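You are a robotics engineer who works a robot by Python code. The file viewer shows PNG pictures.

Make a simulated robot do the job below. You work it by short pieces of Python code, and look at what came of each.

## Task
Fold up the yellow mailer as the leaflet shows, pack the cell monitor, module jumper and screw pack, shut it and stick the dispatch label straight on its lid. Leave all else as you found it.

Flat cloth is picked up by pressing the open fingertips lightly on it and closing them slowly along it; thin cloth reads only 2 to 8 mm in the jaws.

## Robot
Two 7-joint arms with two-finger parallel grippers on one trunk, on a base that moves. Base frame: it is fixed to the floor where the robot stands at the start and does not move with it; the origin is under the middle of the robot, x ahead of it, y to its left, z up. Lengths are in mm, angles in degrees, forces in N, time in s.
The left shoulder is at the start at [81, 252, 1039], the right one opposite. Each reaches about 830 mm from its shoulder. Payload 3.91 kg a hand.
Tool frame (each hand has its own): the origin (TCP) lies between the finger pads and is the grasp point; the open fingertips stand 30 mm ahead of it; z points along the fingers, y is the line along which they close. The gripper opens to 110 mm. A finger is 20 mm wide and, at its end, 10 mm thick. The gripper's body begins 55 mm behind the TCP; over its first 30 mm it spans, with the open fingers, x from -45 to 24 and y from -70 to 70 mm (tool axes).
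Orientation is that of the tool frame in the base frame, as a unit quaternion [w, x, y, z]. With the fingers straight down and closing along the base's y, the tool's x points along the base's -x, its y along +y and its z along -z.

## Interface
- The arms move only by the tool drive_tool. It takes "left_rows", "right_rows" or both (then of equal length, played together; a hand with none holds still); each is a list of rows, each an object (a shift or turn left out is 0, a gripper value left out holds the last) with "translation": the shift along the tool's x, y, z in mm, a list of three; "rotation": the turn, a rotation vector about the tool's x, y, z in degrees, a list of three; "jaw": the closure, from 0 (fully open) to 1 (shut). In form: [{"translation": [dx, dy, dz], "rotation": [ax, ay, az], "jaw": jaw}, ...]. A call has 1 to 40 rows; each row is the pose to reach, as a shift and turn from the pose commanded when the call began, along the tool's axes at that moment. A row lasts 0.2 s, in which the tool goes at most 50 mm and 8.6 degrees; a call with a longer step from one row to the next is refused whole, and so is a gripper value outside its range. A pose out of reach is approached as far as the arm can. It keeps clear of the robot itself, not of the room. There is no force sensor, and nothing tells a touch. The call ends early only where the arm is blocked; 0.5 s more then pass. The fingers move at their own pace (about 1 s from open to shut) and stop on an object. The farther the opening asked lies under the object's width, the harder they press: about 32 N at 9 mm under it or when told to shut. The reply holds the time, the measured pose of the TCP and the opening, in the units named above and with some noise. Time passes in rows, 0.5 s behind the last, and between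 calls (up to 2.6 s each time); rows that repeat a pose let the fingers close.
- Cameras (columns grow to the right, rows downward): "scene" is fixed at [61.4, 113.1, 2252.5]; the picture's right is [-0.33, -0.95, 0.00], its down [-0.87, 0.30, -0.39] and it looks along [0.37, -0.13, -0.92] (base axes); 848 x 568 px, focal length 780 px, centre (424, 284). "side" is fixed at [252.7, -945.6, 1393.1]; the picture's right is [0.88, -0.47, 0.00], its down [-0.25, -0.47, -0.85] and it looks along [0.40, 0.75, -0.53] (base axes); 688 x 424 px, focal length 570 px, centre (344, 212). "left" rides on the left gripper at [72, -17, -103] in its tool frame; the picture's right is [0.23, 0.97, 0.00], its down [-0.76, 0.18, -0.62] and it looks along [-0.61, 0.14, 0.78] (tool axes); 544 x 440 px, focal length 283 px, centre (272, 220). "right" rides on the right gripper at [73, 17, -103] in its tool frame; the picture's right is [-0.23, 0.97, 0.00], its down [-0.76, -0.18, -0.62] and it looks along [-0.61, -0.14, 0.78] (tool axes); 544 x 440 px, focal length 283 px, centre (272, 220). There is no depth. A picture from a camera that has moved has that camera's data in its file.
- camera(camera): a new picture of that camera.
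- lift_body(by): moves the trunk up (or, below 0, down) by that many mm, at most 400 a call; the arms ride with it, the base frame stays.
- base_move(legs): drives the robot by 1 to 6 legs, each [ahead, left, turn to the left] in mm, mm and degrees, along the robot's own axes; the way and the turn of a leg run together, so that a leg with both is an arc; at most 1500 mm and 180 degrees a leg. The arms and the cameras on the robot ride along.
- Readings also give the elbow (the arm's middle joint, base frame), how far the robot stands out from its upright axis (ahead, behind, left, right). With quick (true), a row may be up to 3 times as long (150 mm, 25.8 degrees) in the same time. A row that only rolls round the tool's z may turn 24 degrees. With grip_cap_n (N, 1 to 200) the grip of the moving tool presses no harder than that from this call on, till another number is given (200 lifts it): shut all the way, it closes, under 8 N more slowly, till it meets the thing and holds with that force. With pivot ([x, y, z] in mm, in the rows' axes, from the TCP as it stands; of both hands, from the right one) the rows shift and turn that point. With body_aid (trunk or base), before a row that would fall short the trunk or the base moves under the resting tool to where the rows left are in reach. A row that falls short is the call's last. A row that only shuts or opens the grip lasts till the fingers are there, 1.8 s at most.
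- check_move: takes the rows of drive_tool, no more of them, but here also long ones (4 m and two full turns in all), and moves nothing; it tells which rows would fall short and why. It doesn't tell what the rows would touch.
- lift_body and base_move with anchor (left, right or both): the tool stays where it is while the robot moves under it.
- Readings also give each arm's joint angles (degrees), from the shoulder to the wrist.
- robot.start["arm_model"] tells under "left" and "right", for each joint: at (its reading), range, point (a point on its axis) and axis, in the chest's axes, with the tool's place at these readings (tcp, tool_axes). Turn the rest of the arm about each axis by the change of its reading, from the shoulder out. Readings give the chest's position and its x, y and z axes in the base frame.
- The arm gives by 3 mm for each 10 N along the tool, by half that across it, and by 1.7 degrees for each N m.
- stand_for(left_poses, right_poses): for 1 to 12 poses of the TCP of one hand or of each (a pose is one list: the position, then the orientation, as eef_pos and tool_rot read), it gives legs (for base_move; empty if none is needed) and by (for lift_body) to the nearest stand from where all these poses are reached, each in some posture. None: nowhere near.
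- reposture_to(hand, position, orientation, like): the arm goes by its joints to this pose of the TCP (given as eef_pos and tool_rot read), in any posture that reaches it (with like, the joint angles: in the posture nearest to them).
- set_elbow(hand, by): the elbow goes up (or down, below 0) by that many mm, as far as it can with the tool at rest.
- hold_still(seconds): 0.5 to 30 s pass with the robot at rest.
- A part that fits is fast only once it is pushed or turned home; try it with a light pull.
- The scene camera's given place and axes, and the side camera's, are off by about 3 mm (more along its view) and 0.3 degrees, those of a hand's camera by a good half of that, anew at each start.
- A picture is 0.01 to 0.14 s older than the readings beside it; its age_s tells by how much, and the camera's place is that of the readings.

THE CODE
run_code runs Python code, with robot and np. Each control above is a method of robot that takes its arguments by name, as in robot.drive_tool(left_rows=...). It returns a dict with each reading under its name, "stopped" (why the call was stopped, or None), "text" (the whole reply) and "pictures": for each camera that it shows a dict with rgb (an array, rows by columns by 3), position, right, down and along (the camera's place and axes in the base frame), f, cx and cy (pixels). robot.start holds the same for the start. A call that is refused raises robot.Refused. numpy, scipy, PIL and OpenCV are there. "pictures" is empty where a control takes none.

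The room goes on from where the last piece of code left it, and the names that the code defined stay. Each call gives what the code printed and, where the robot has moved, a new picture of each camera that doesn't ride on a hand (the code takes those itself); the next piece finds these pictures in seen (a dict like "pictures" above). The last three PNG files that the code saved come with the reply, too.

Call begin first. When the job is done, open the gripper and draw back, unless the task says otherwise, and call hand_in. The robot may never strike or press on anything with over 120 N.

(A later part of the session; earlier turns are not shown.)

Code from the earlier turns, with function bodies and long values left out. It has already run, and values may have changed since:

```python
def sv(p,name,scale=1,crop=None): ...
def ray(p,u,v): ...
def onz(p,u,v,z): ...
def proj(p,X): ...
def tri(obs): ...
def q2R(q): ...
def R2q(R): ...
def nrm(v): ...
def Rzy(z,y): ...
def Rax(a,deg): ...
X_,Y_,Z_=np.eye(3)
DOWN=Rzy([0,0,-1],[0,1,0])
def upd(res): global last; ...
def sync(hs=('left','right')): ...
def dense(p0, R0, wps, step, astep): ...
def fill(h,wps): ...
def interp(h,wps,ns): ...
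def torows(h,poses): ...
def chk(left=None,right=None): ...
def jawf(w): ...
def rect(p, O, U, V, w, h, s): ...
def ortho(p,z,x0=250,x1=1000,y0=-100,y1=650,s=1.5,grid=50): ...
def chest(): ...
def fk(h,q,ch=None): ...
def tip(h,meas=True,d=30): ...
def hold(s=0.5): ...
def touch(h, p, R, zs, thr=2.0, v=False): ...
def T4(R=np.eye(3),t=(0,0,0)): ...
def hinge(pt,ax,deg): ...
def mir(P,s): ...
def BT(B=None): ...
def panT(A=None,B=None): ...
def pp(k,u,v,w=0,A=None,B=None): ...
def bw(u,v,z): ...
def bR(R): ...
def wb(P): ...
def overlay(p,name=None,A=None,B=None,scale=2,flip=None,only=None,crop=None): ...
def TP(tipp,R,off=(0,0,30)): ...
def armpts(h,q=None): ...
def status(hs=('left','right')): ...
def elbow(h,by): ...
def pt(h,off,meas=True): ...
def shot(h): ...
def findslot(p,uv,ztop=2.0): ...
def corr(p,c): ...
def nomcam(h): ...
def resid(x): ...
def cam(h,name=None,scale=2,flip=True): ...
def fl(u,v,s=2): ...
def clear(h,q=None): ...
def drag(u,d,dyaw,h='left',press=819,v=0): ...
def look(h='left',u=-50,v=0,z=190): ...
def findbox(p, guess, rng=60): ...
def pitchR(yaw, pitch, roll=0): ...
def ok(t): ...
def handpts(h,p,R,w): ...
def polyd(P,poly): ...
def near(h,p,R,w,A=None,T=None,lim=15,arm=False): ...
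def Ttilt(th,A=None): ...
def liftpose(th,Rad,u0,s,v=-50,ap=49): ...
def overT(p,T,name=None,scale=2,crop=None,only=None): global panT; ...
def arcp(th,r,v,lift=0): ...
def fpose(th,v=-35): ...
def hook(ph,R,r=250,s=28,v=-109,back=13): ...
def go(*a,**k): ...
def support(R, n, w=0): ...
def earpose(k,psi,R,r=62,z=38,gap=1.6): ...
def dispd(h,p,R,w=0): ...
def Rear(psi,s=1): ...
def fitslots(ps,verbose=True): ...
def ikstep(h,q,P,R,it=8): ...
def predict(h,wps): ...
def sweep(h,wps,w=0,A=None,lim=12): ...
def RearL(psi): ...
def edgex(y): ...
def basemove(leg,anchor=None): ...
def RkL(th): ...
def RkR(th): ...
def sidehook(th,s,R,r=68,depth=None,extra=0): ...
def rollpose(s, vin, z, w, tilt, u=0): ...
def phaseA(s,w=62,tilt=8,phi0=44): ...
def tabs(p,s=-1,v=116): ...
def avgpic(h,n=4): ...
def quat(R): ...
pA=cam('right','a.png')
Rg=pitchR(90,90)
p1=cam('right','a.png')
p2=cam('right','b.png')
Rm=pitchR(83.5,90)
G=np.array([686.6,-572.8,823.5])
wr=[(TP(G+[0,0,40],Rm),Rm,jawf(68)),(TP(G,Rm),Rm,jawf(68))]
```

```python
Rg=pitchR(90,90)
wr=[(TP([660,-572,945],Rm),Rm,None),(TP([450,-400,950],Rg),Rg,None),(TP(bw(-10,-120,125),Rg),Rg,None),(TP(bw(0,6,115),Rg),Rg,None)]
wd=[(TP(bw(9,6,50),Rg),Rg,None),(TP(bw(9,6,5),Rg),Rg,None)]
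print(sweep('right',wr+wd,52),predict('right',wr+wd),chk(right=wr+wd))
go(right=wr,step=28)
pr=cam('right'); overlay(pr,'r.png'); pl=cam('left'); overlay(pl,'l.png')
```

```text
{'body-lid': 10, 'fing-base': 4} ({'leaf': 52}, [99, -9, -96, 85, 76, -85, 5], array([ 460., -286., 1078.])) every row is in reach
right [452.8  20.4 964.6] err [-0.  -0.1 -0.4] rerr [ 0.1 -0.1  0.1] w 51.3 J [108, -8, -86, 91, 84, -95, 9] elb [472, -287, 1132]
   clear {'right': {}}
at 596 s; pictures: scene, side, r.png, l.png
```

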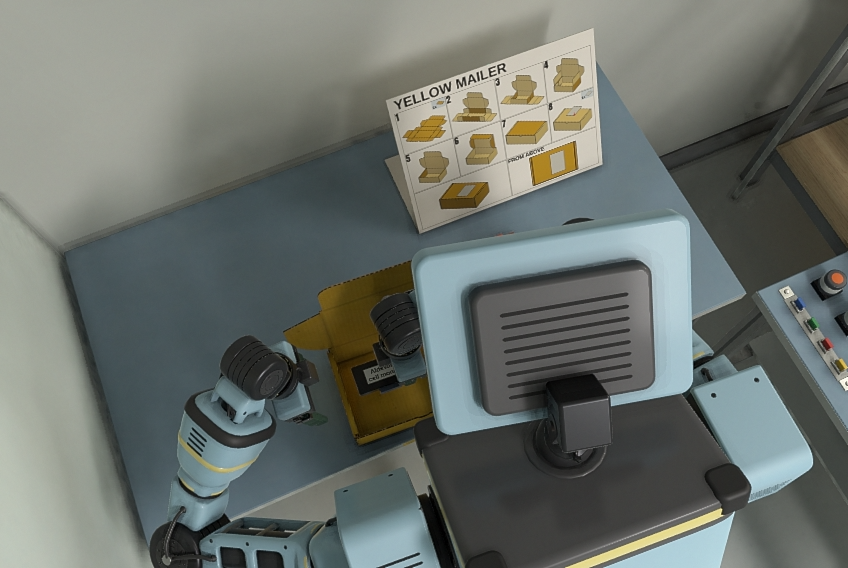

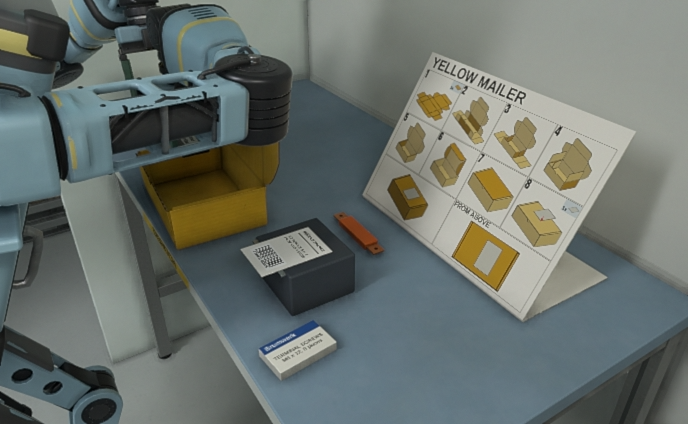

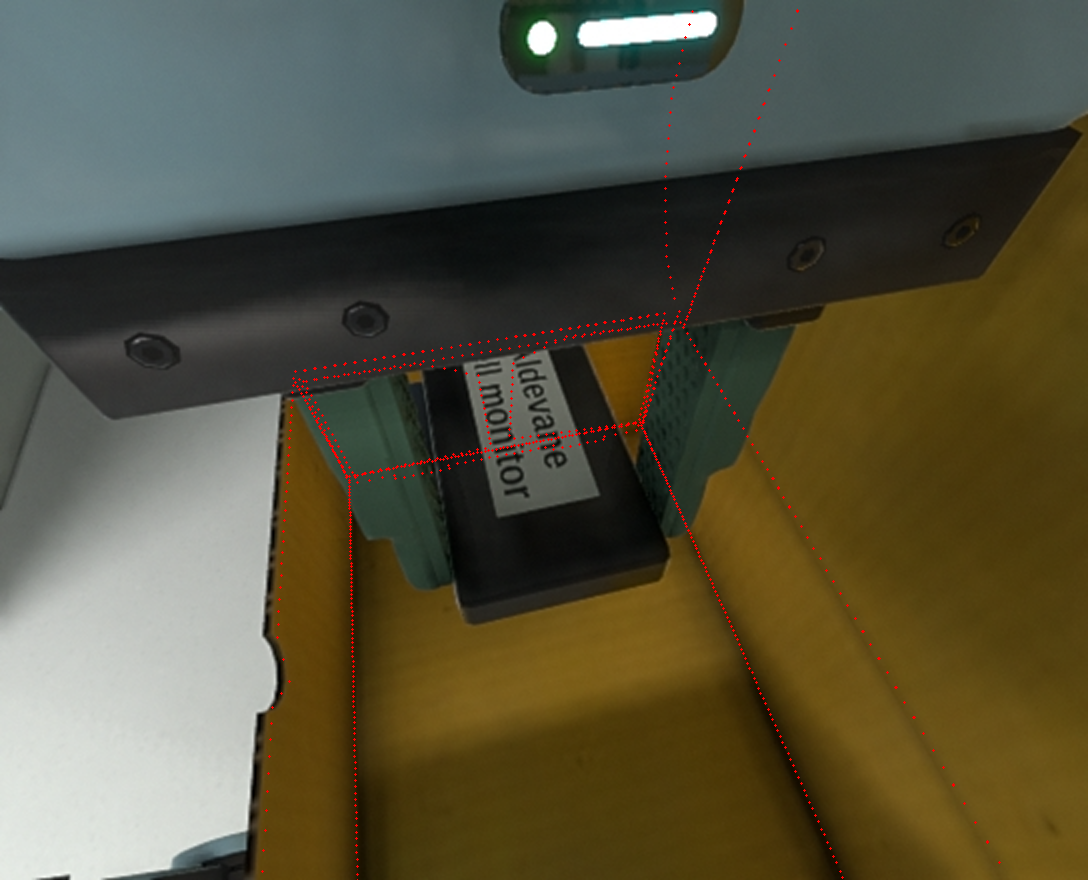

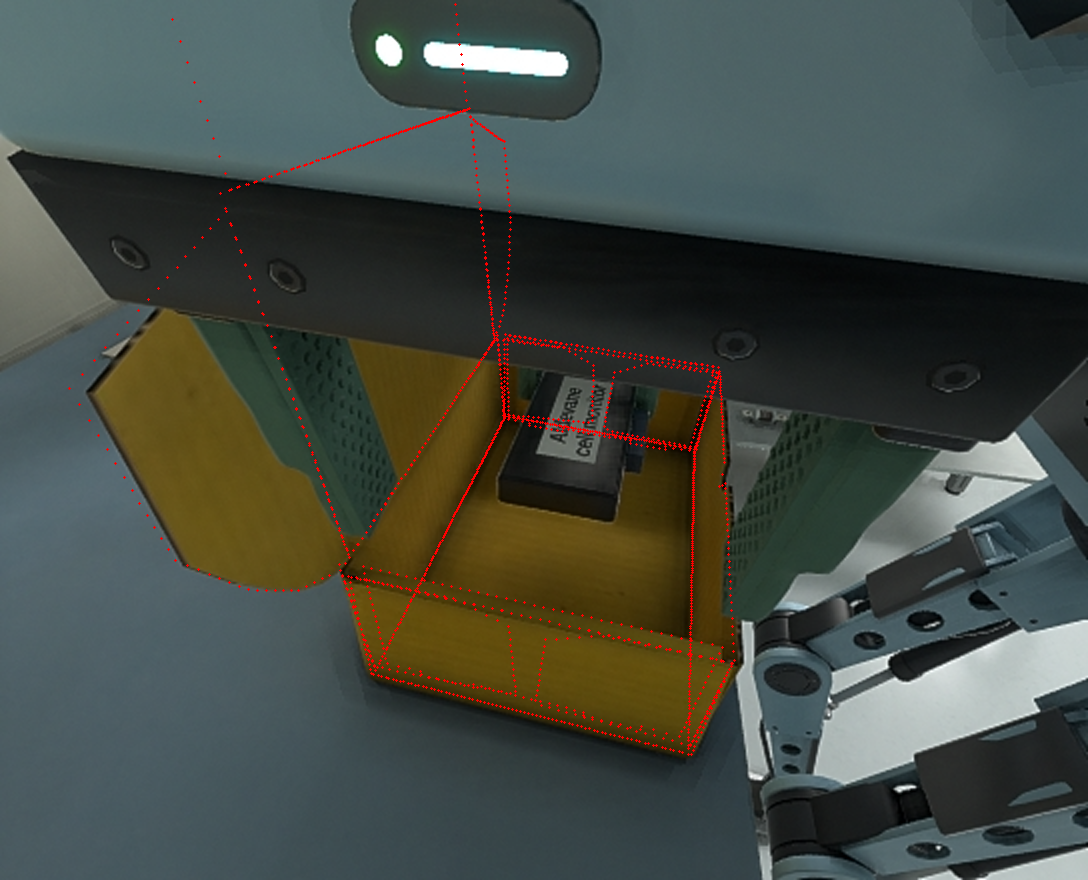

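```python
go(right=[(TP(bw(8,6,25),Rg),Rg,None)],step=18); go(right=[(TP(bw(8,6,4.5),Rg),Rg,None)],step=6)
go(right=[(None,None,jawf(64))]); hold(0.5)
go(right=[(TP(bw(6,6,40),Rg),Rg,None),(TP(bw(-5,0,125),Rg),Rg,None)],step=20)
pr=cam('right','r.png')
wr=[(TP(bw(-15,-150,130),Rg),Rg,None),(TP([450,-330,960],Rg),Rg,None),(TP([640,-330,950],Rg),Rg,jawf(70)),(TP([660,-290,915],Rg),Rg,jawf(70))]
print(sweep('right',wr,64,lim=40),predict('right',wr),chk(right=wr))
```

```text
right [462.5  19.7 874.1] err [ 1.7 -0.9 -0.9] rerr [0.1 0.1 0.1] w 51.3 J [100, -8, -94, 87, 77, -87, 5] elb [462, -288, 1088]
   clear {'right': {}}
right [461.4  20.1 855.7] err [ 0.6 -0.5  1.2] rerr [0.1 0.1 0.1] w 51.3 J [99, -8, -96, 86, 75, -86, 5] elb [461, -287, 1076]
   clear {'right': {}}
right [461.7  18.5 854.3] err [ 0.9 -2.1 -0.2] rerr [0.1 0.1 0.1] w 64.2 J [98, -8, -96, 86, 75, -85, 5] elb [458, -288, 1077]
   clear {'right': {}}
right [447.8  14.5 975.2] err [-0.1 -0.   0.2] rerr [0.2 0.1 0.1] w 64.2 J [108, -7, -85, 94, 85, -96, 10] elb [472, -294, 1134]
   clear {'right': {}}
{'body-lid': 37} ({}, [105, 31, -82, 83, 82, -92, -39], array([ 445., -511., 1126.])) every row is in reach
at 602 s; pictures: scene, side, r.png
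```

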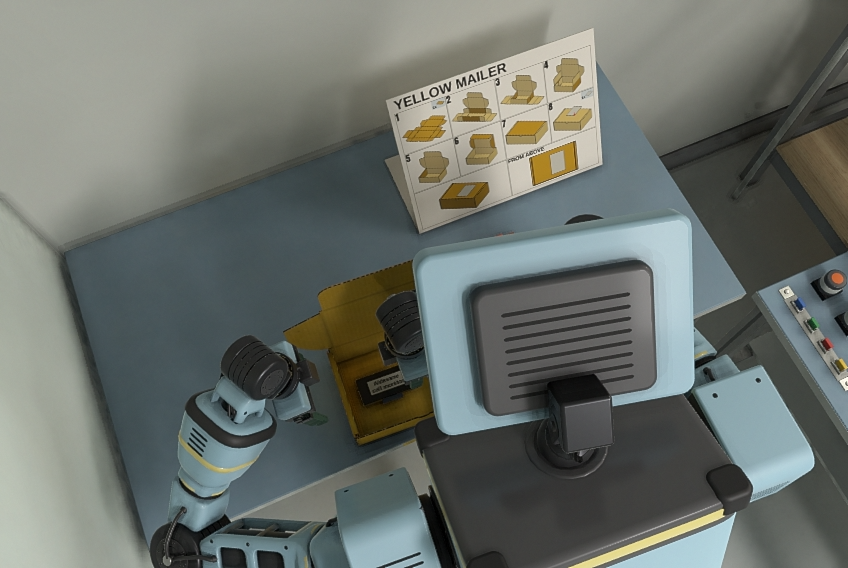

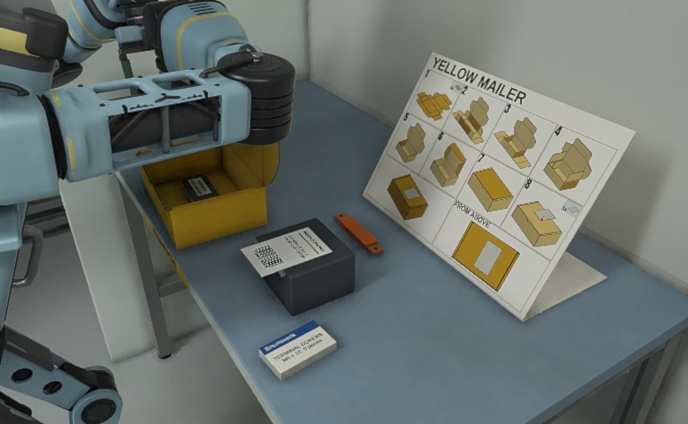

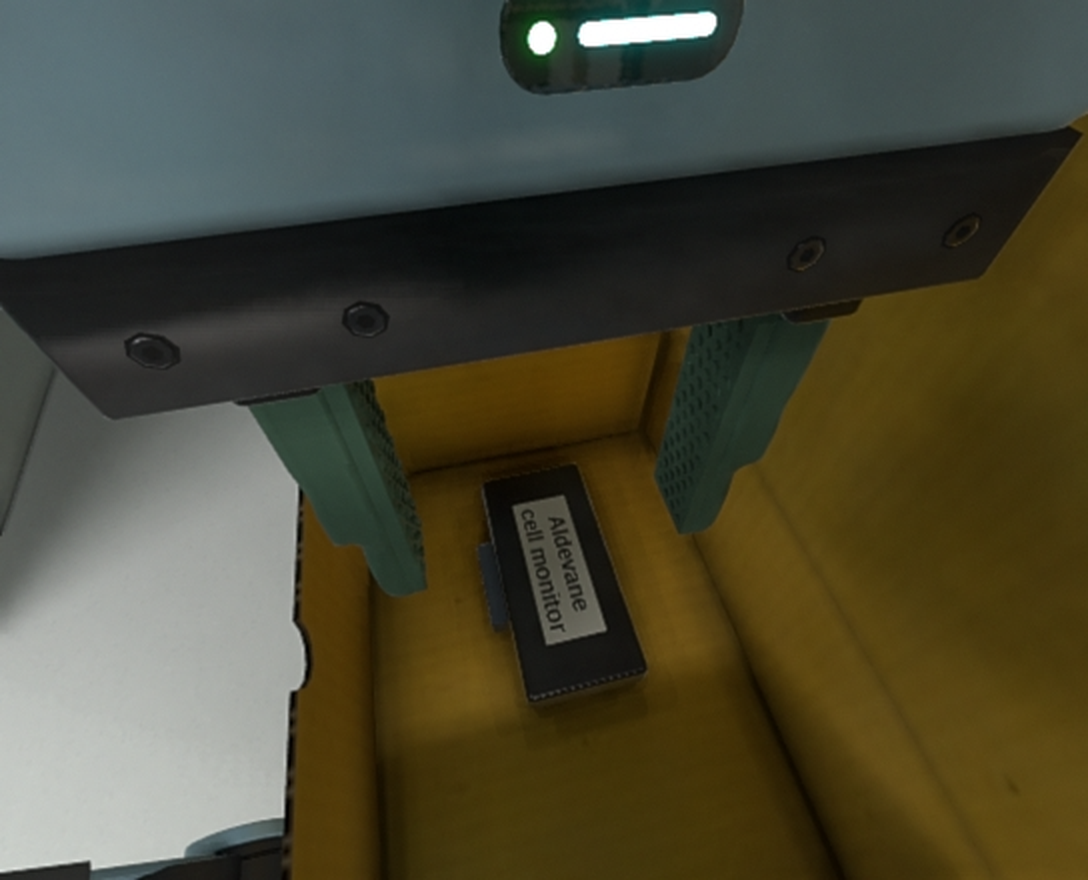

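```python
pm=pr
go(right=wr[:3]); p1=cam('right')
go(right=[(TP([662,-235,890],Rg),Rg,jawf(70))]); p2=cam('right','r.png')
sv(np.hstack([ortho(p,832,620,710,-310,-130,3.3) for p in(p1,p2)]),'o.png',1)
sv(ortho(pm,838,360,550,-120,150,3),'o2.png',1)
```

```text
right [ 641.  -331.   980.3] err [ 1.  -1.   0.3] rerr [-0.1  0.1  0.1] w 70.4 J [108, 38, -81, 90, 86, -96, -40] elb [426, -548, 1142]
   clear {'right': {}}
right [ 662.8 -234.7  918.3] err [ 0.8  0.3 -1.7] rerr [-0.2  0.2 -0.1] w 70.4 J [104, 23, -84, 78, 80, -90, -36] elb [460, -468, 1113]
   clear {'right': {}}
at 607 s; pictures: scene, side, r.png, o.png, o2.png
```

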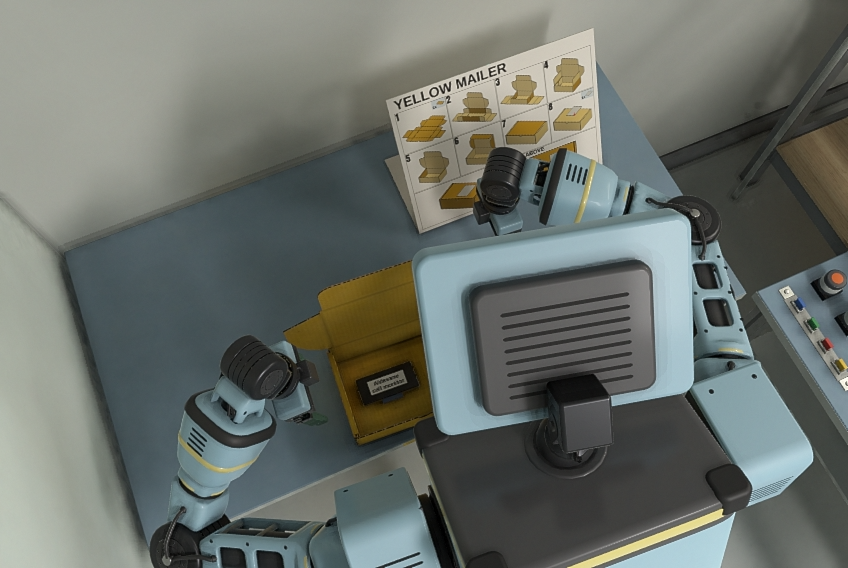

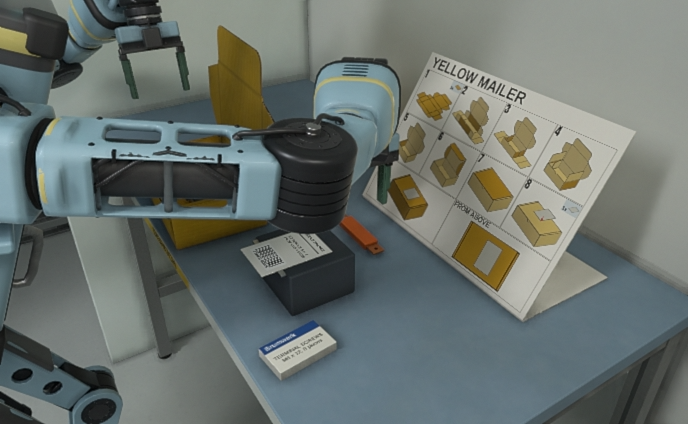

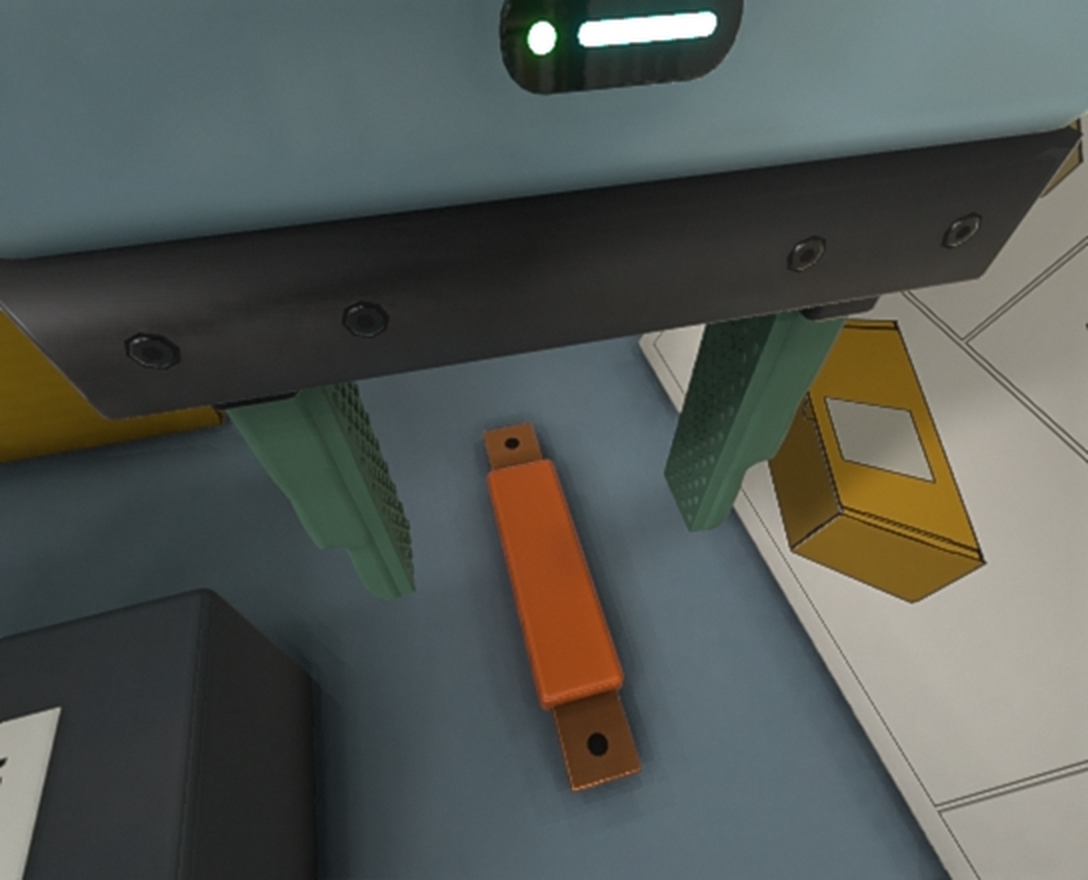

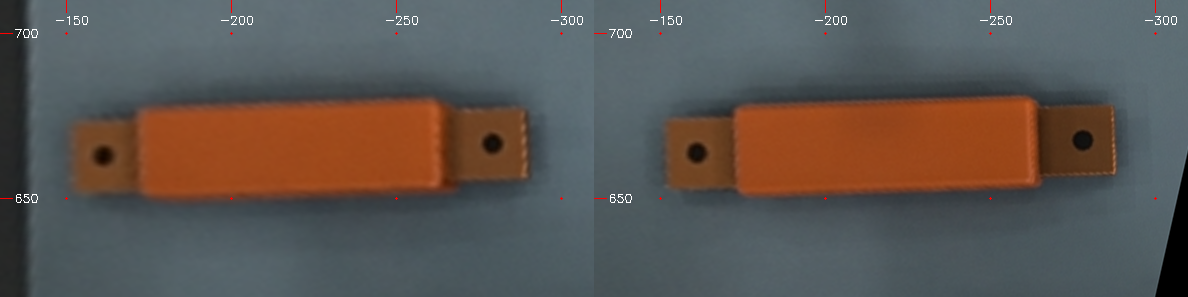

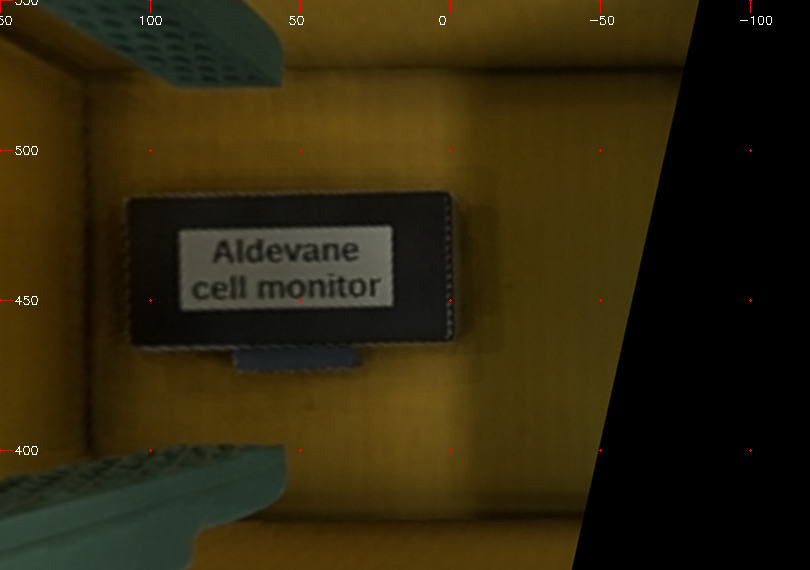

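```python
Rj=pitchR(91.4,90)
G=np.array([665.0,-219,822.5])
wr=[(TP(G+[0,0,35],Rj),Rj,jawf(46)),(TP(G,Rj),Rj,jawf(46))]
print(sweep('right',wr,46,lim=40),predict('right',wr))
go(right=wr[:1]); go(right=wr[1:],step=10)
go(right=[(None,None,1.0)],grip_cap_n=18); hold(0.7); status(['right'])
go(right=[(TP(G+[0,0,30],Rj),Rj,None)],step=10)
cam('right','a.png')
wr=[(TP([655,-300,930],Rj),Rj,None),(TP([630,-330,950],Rg),Rg,None),(TP([430,-330,950],Rg),Rg,None),(TP(bw(-44,-150,120),Rg),Rg,None),(TP(bw(-44,-30,115),Rg),Rg,None)]
wd=[(TP(bw(-44,-30,4),Rg),Rg,None)]
print(sweep('right',wr+wd,30,lim=30),predict('right',wr+wd),chk(right=wr+wd))
```

```text
{} ({'disp': 13, 'leaf': 36}, [98, 19, -87, 73, 77, -84, -38], array([ 460., -447., 1082.]))
right [ 665.1 -217.7  887. ] err [ 0.1  1.3 -0.5] rerr [-0.2  0.2  0.1] w 55.4 J [101, 20, -85, 74, 78, -88, -38] elb [464, -452, 1097]
   clear {'right': {'disp': 48, 'leaf': 52}}
right [ 664.8 -219.9  850.9] err [-0.2 -0.9 -1.6] rerr [-0.2  0.2  0.1] w 46.1 J [99, 19, -87, 72, 77, -84, -38] elb [466, -442, 1081]
   clear {'right': {'disp': 13, 'leaf': 34}}
right [ 665. -220.  851.] err [ 0.  -1.  -1.5] rerr [-0.2  0.2  0.1] w 27.3 J [99, 19, -87, 72, 77, -84, -38] elb [466, -442, 1081]
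   clear {'right': {'disp': 13, 'leaf': 34}}
right [ 665. -220.  851.] err [ 0.  -1.  -1.5] rerr [-0.2  0.2  0.1] w 27.3 J [99, 19, -87, 72, 77, -84, -38] elb [466, -442, 1081]
   clear {'right': {'disp': 13, 'leaf': 34}}
right [ 666.  -219.5  881.8] err [ 1.  -0.5 -0.7] rerr [-0.2  0.2  0.1] w 27.3 J [101, 20, -86, 74, 79, -87, -38] elb [464, -451, 1097]
   clear {'right': {'disp': 42, 'leaf': 49}}
{'fing-front': 4, 'fing-base': 2, 'body-front': 13} ({'disp': 68, 'leaf': 67}, [98, -3, -97, 101, 73, -87, 15], array([ 465., -319., 1067.])) every row is in reach
at 612 s; pictures: scene, side, a.png
```

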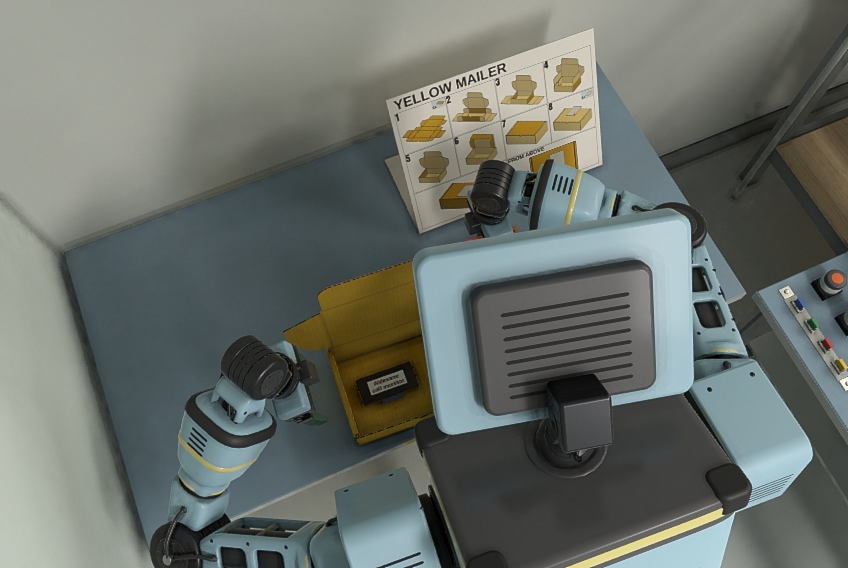

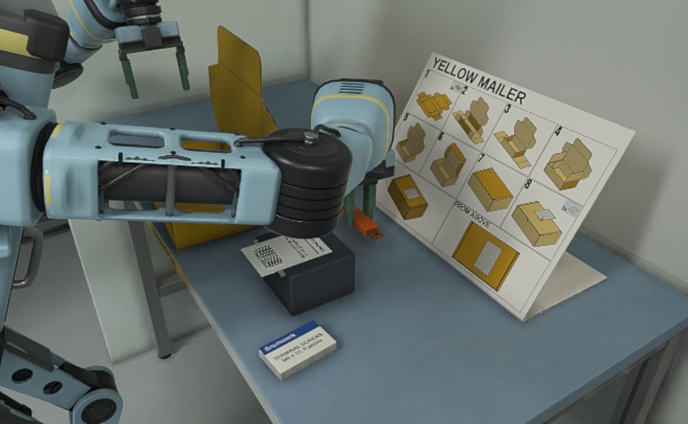

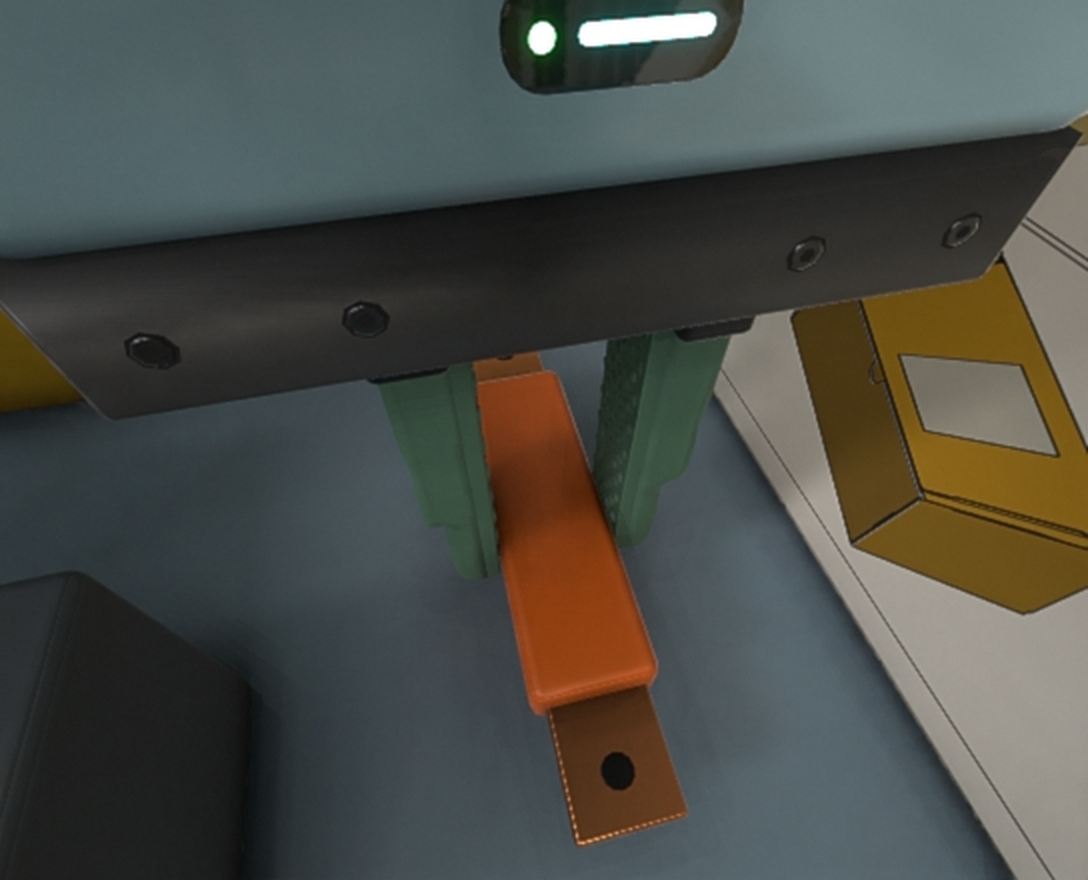

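```python
go(right=wr,step=28)
go(right=[(TP(bw(-44,-30,25),Rg),Rg,None)],step=18)
pr=cam('right','a.png')
go(right=[(TP(bw(-44,-30,3.0),Rg),Rg,None)],step=6)
go(right=[(None,None,jawf(33))]); hold(0.5)
go(right=[(TP(bw(-43,-30,30),Rg),Rg,None),(TP(bw(-30,-30,125),Rg),Rg,None)],step=18)
go(right=[(TP(bw(-10,-10,130),Rg),Rg,jawf(90))])
pr=cam('right','r.png'); sv(ortho(pr,834,360,550,-120,150,3),'o2.png',1)
```

```text
right [409.3 -16.4 965. ] err [ 0.2 -0.6  0. ] rerr [-0.2 -0.   0.4] w 27.3 J [106, -3, -86, 106, 84, -96, 18] elb [477, -314, 1126]
   clear {'right': {}}
right [406.9 -18.4 875.3] err [-2.2 -2.6  0.3] rerr [0.  0.  0.4] w 27.3 J [99, -3, -95, 103, 75, -89, 16] elb [466, -321, 1079]
   clear {'right': {}}
right [409.  -16.2 854.4] err [-0.1 -0.4  1.4] rerr [-0.2 -0.   0.4] w 27.3 J [97, -3, -97, 102, 73, -87, 15] elb [463, -322, 1069]
   clear {'right': {}}
right [408.  -16.6 854.3] err [-1.1 -0.8  1.3] rerr [-0.1  0.1  0.2] w 32.6 J [97, -3, -97, 101, 72, -87, 15] elb [462, -318, 1068]
   clear {'right': {}}
right [423.6 -15.5 975.7] err [0.5 0.2 0.7] rerr [0.  0.  0.2] w 32.6 J [108, -3, -85, 103, 85, -97, 15] elb [477, -318, 1131]
   clear {'right': {}}
right [442.9   5.1 979.1] err [-0.   0.6 -0.9] rerr [0.2 0.1 0.4] w 90.4 J [108, -6, -84, 96, 85, -96, 11] elb [474, -301, 1133]
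   clear {'right': {}}
at 625 s; pictures: scene, side, a.png, r.png, o2.png
```

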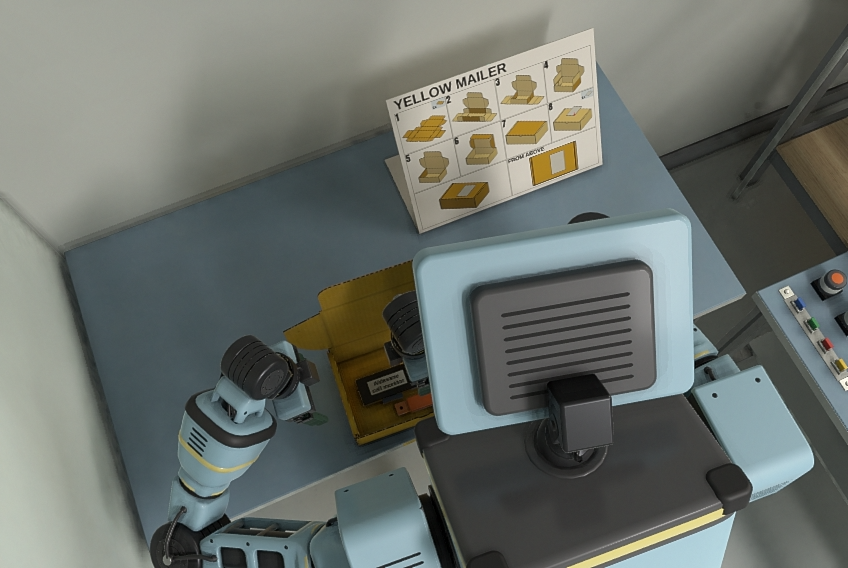

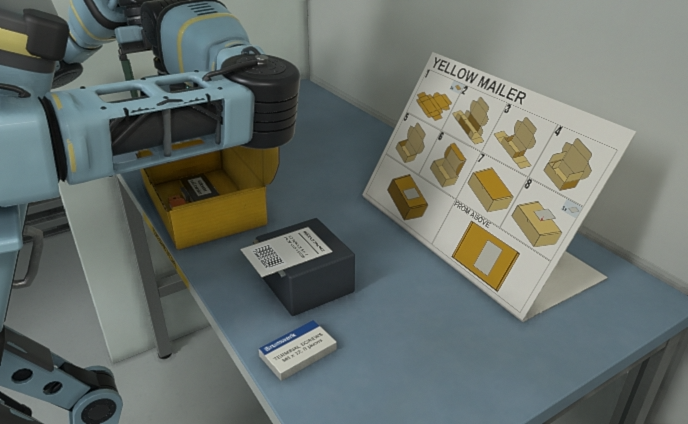

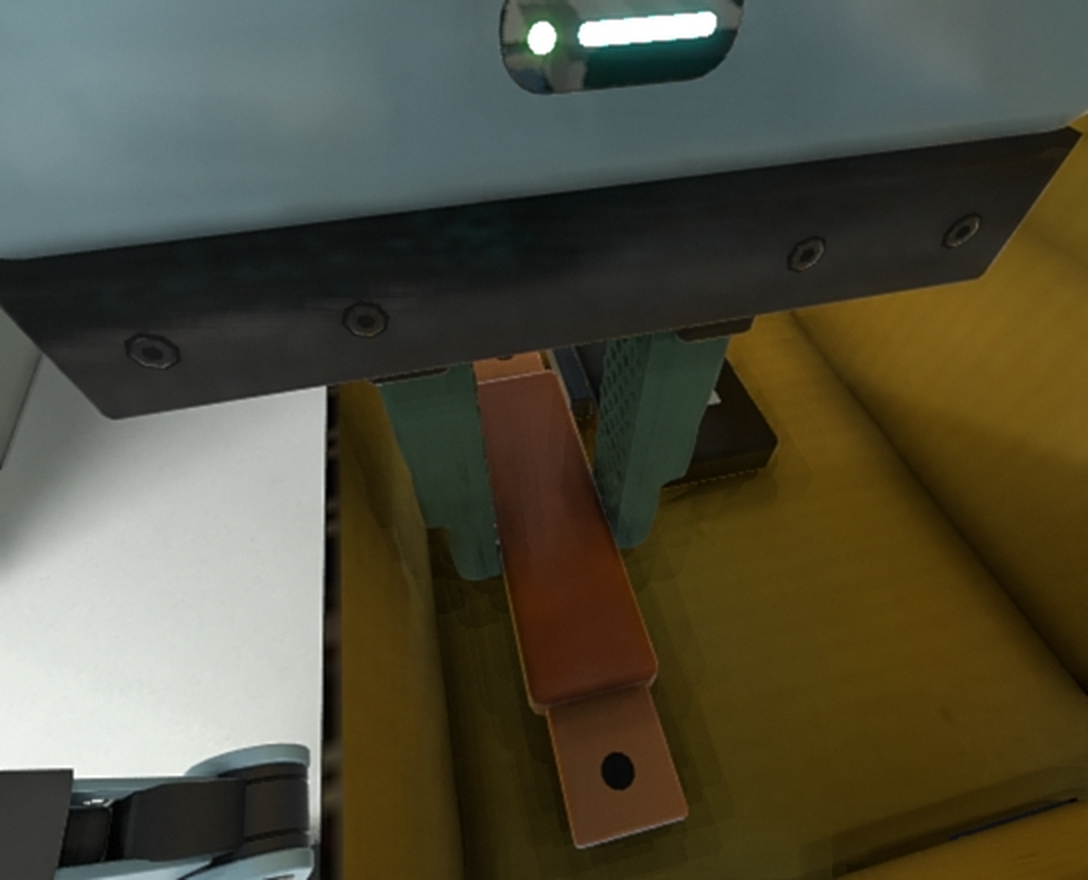

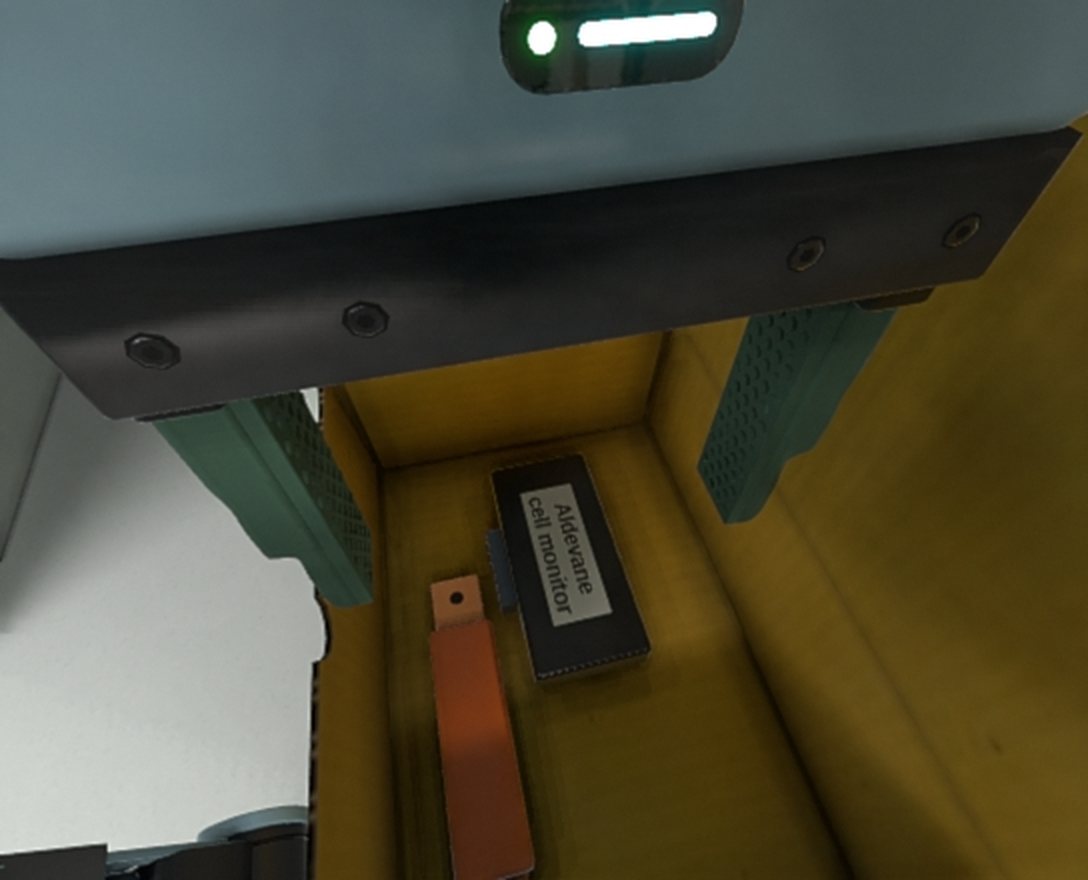

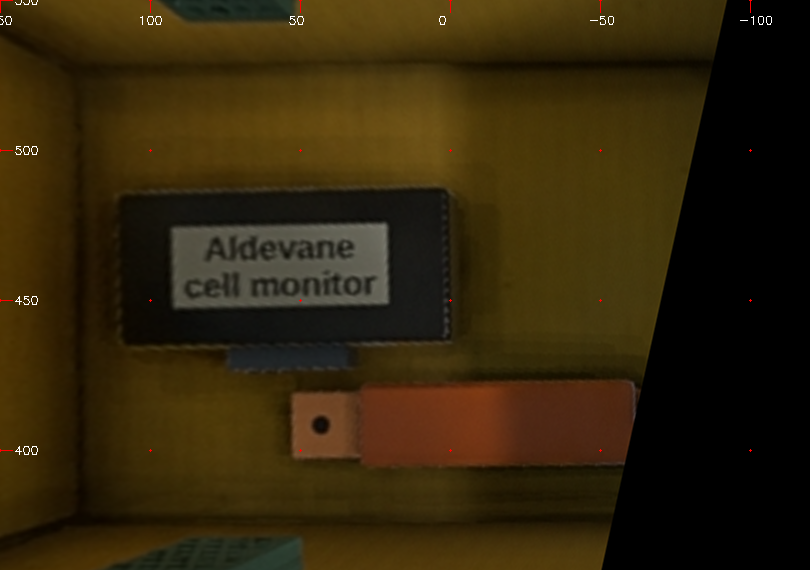

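```python
Rs=bR(Rax(Z_,10)@DOWN)
wr=[(TP(bw(-20,-150,135),Rg),Rg,None),(TP([430,-330,960],pitchR(50,90)),pitchR(50,90),None),(TP([440,-435,915],Rs),Rs,jawf(85))]
print(sweep('right',wr,90,lim=30),predict('right',wr),chk(right=wr))
go(right=wr); p2=cam('right','r.png')
sv(np.hstack([ortho(p,840,390,520,-500,-370,4) for p in(pA,p2)]),'o.png',1)
```

```text
{} ({}, [98, 76, -79, 135, 84, -90, 48], array([ 253., -681., 1139.])) every row is in reach
right [ 440.4 -435.4  945.5] err [ 0.4 -0.4  0.5] rerr [0.1 0.1 0. ] w 85.4 J [98, 76, -79, 134, 84, -90, 48] elb [254, -684, 1139]
   clear {'right': {}}
at 629 s; pictures: scene, side, r.png, o.png
```

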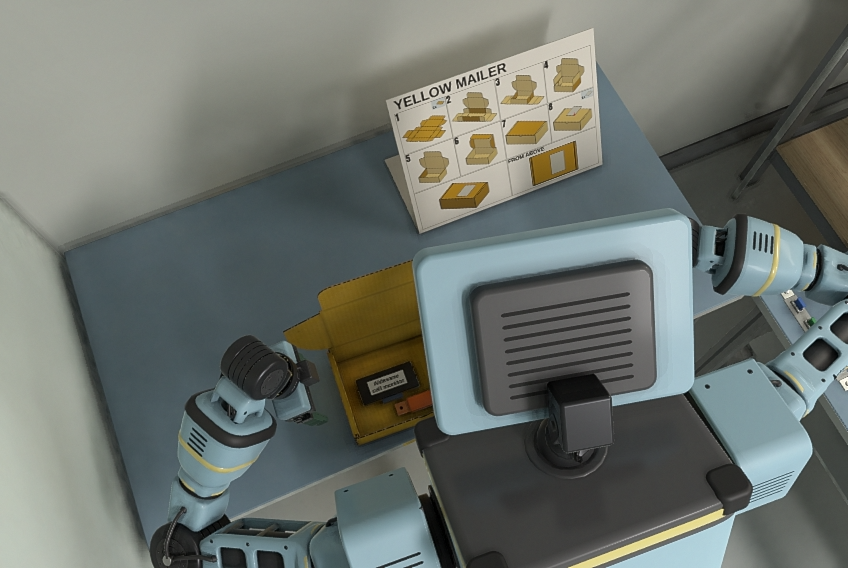

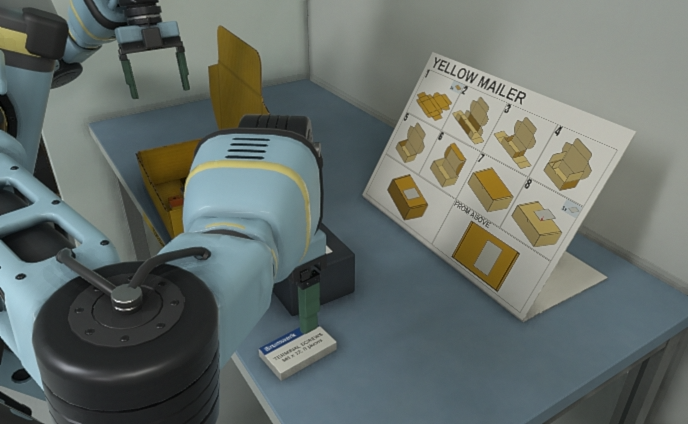

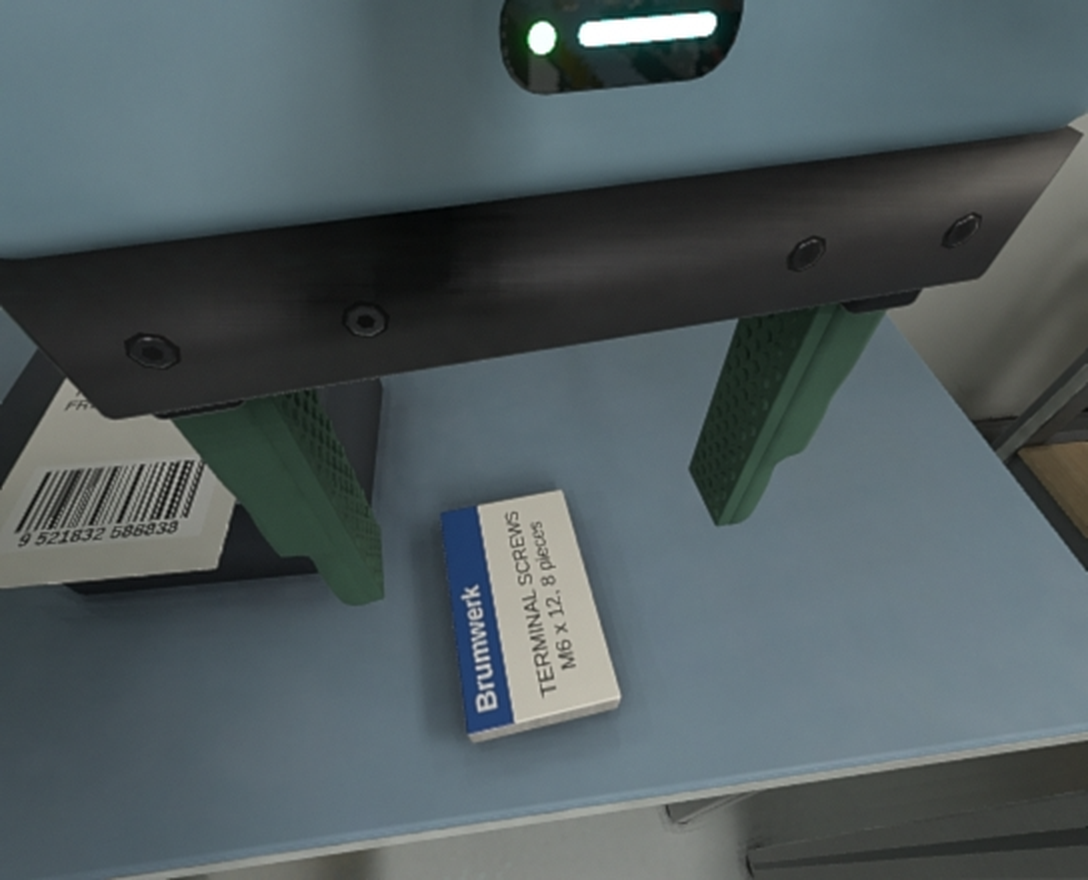

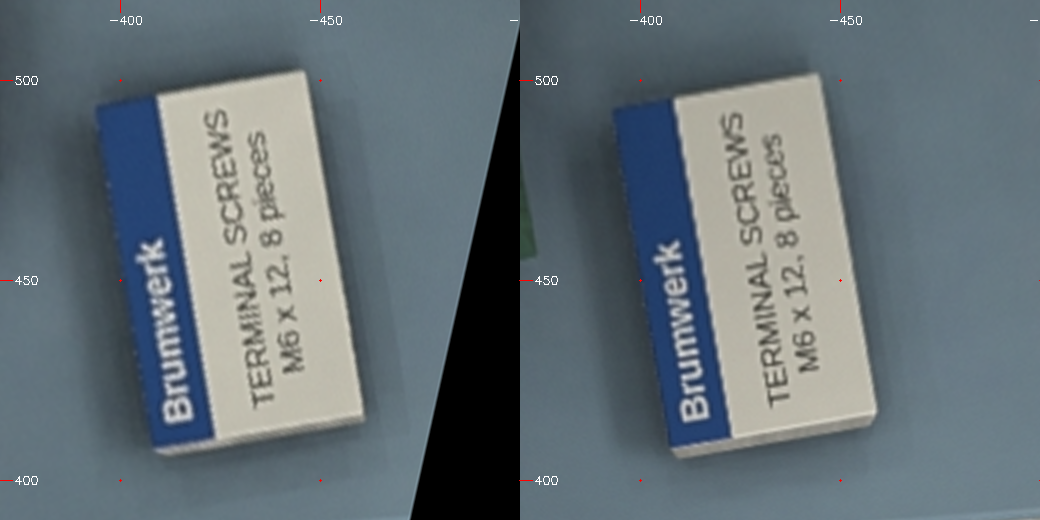

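```python
print('disp corner',onz(p2,*fl(320,572),820))
Rs=Rax(Z_,9.6)@DOWN
G=np.array([455,-426.5,824.5])
wr=[(TP(G+[0,0,40],Rs),Rs,jawf(68)),(TP(G,Rs),Rs,jawf(68))]
print(predict('right',wr),chk(right=wr))
go(right=[(None,None,jawf(68))]);go(right=wr[:1]); go(right=wr[1:],step=10)
go(right=[(None,None,1.0)],grip_cap_n=14); hold(0.7); status(['right']); zt=tip('right')[2]; print(zt)
go(right=[(TP(G+[0,0,30],Rs),Rs,None)],step=10)
cam('right','a.png')
Rd=bR(DOWN)
wr=[(TP([445,-427,950],Rs),Rs,None),(TP([450,-300,950],Rd),Rd,None),(TP(bw(5,-150,125),Rd),Rd,None),(TP(bw(18,-60,115),Rd),Rd,None)]
wd=[(TP(bw(21,-60,6),Rd),Rd,None)]
print(sweep('right',wr+wd,60,lim=30),predict('right',wr+wd),chk(right=wr+wd))
```

```text
disp corner [ 478.  -339.5  820. ]
({'disp': 14}, [89, 70, -86, 128, 71, -80, 49], array([ 274., -669., 1108.])) every row is in reach
right [ 440.2 -435.4  945.4] err [ 0.2 -0.4  0.4] rerr [0.1 0.2 0. ] w 70.5 J [98, 76, -79, 134, 84, -90, 48] elb [254, -684, 1139]
   clear {'right': {}}
right [ 456.9 -427.6  894.2] err [ 1.9 -1.1 -0.3] rerr [-0.   0.1  0.3] w 67.5 J [92, 72, -82, 130, 77, -85, 48] elb [270, -674, 1120]
   clear {'right': {'disp': 54}}
right [ 456.5 -427.9  854.2] err [ 1.5 -1.4 -0.3] rerr [-0.   0.2  0.4] w 67.5 J [89, 70, -86, 127, 71, -80, 48] elb [272, -668, 1112]
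   clear {'right': {'disp': 13}}
right [ 456.3 -427.9  854.2] err [ 1.3 -1.4 -0.3] rerr [-0.   0.2  0.4] w 54.6 J [89, 70, -86, 127, 71, -80, 48] elb [272, -668, 1112]
   clear {'right': {'disp': 13}}
right [ 456.3 -427.9  854.2] err [ 1.3 -1.4 -0.3] rerr [-0.   0.2  0.4] w 54.6 J [89, 70, -86, 127, 71, -80, 48] elb [272, -668, 1112]
   clear {'right': {'disp': 13}}
824.2002400986806
right [ 457.1 -427.2  885.3] err [ 2.1 -0.7  0.8] rerr [-0.   0.1  0.4] w 54.6 J [92, 71, -84, 129, 75, -83, 48] elb [274, -672, 1117]
   clear {'right': {'disp': 43}}
{'fing-spR': 8, 'fing-inR': 7, 'fing-beR': 11, 'fing-sideR': 14, 'wrist-tuck': 24, 'fing-feR': 22, 'body-lid': 23, 'body-wR': 23, 'wrist-lid': 20, 'fing-base': 4, 'body-sideR': 13, 'body-spR': 13, 'body-inR': 13, 'body-beR': 17, 'body-back': 25, 'body-feR': 29} ({}, [96, 3, -93, 96, 72, -88, 93], array([ 464., -353., 1065.])) every row is in reach
at 635 s; pictures: scene, side, a.png
```

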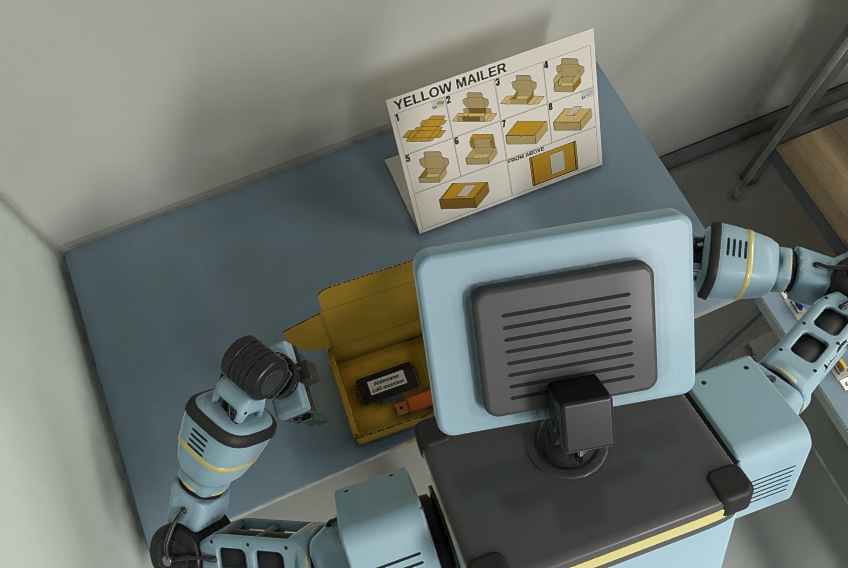

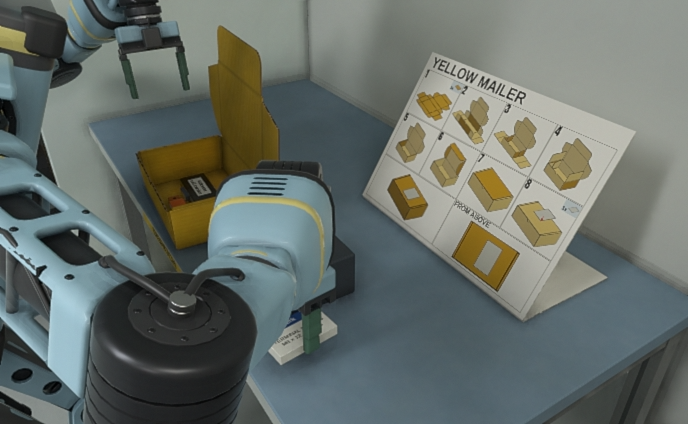

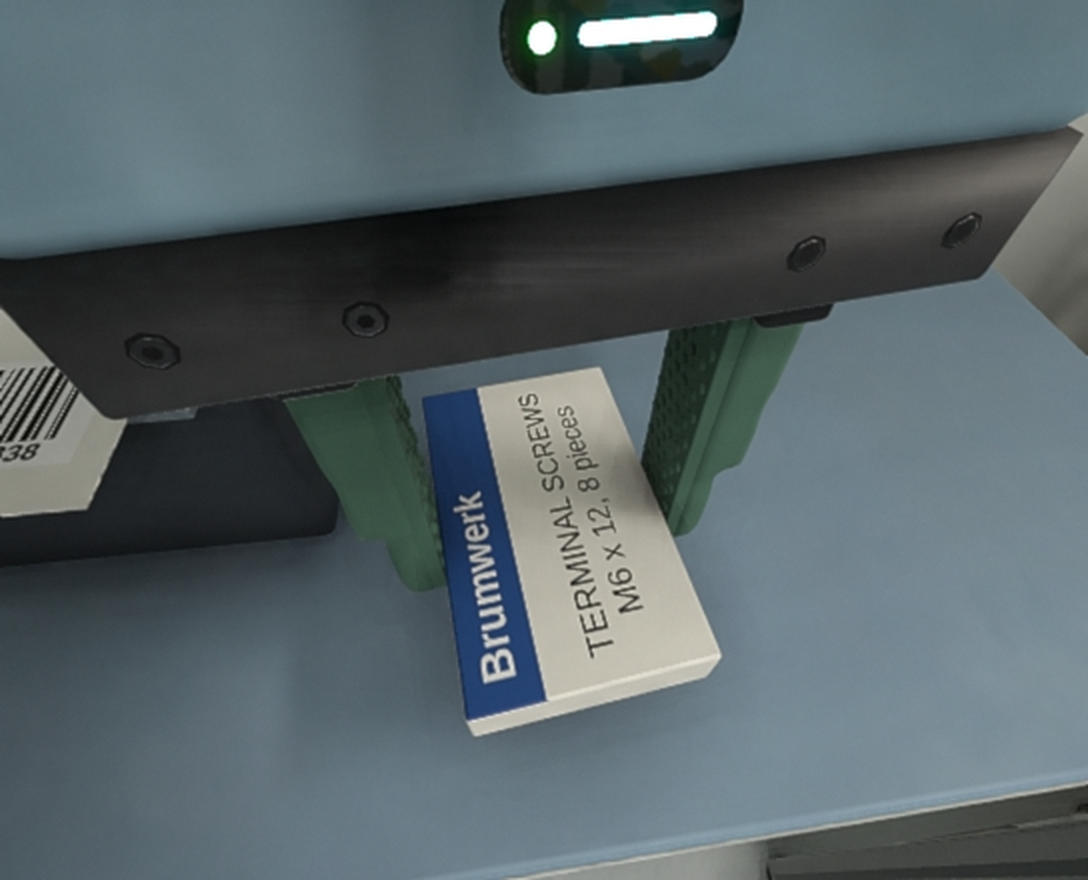

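```python
go(right=wr,step=28)
go(right=[(TP(bw(21,-61,32),Rd),Rd,None)],step=18)
pr=cam('right','a.png')
go(right=[(TP(bw(21,-61,5.5),Rd),Rd,None)],step=6)
go(right=[(None,None,jawf(61))],grip_cap_n=200); hold(0.5)
go(right=[(TP(bw(21,-61,35),Rd),Rd,None),(TP(bw(10,-55,125),Rd),Rd,None)],step=18)
go(right=[(TP(bw(5,-20,140),Rd),Rd,jawf(100))])
pr=cam('right','r.png'); pl=cam('left','l.png')
```

```text
right [470.4 -45.8 964.9] err [-0.9 -0.5 -0.1] rerr [0.2 0.  0. ] w 54.6 J [106, 3, -84, 101, 83, -97, 96] elb [478, -354, 1120]
   clear {'right': {}}
right [474.4 -47.7 881.6] err [ 0.1 -1.4 -0.4] rerr [0.2 0.  0. ] w 54.6 J [99, 4, -91, 98, 75, -90, 94] elb [468, -356, 1079]
   clear {'right': {}}
right [476.6 -47.4 857. ] err [ 2.3 -1.1  1.5] rerr [0.1 0.  0. ] w 54.6 J [97, 3, -94, 96, 73, -87, 93] elb [467, -354, 1070]
   clear {'right': {}}
right [474.8 -45.4 855.3] err [ 0.5  0.9 -0.2] rerr [0.1 0.1 0. ] w 61.4 J [97, 3, -94, 96, 73, -87, 93] elb [471, -356, 1071]
   clear {'right': {}}
right [462.3 -40.3 975.3] err [-1.   0.1  0.3] rerr [0.1 0.  0. ] w 61.4 J [107, 2, -83, 101, 84, -98, 98] elb [478, -347, 1125]
   clear {'right': {}}
right [459.3  -5.6 990. ] err [ 1.3 -0.2  0. ] rerr [0.1 0.  0. ] w 100.4 J [108, -4, -82, 96, 85, -99, 98] elb [476, -312, 1138]
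   clear {'right': {}}
at 646 s; pictures: scene, side, a.png, r.png, l.png
```

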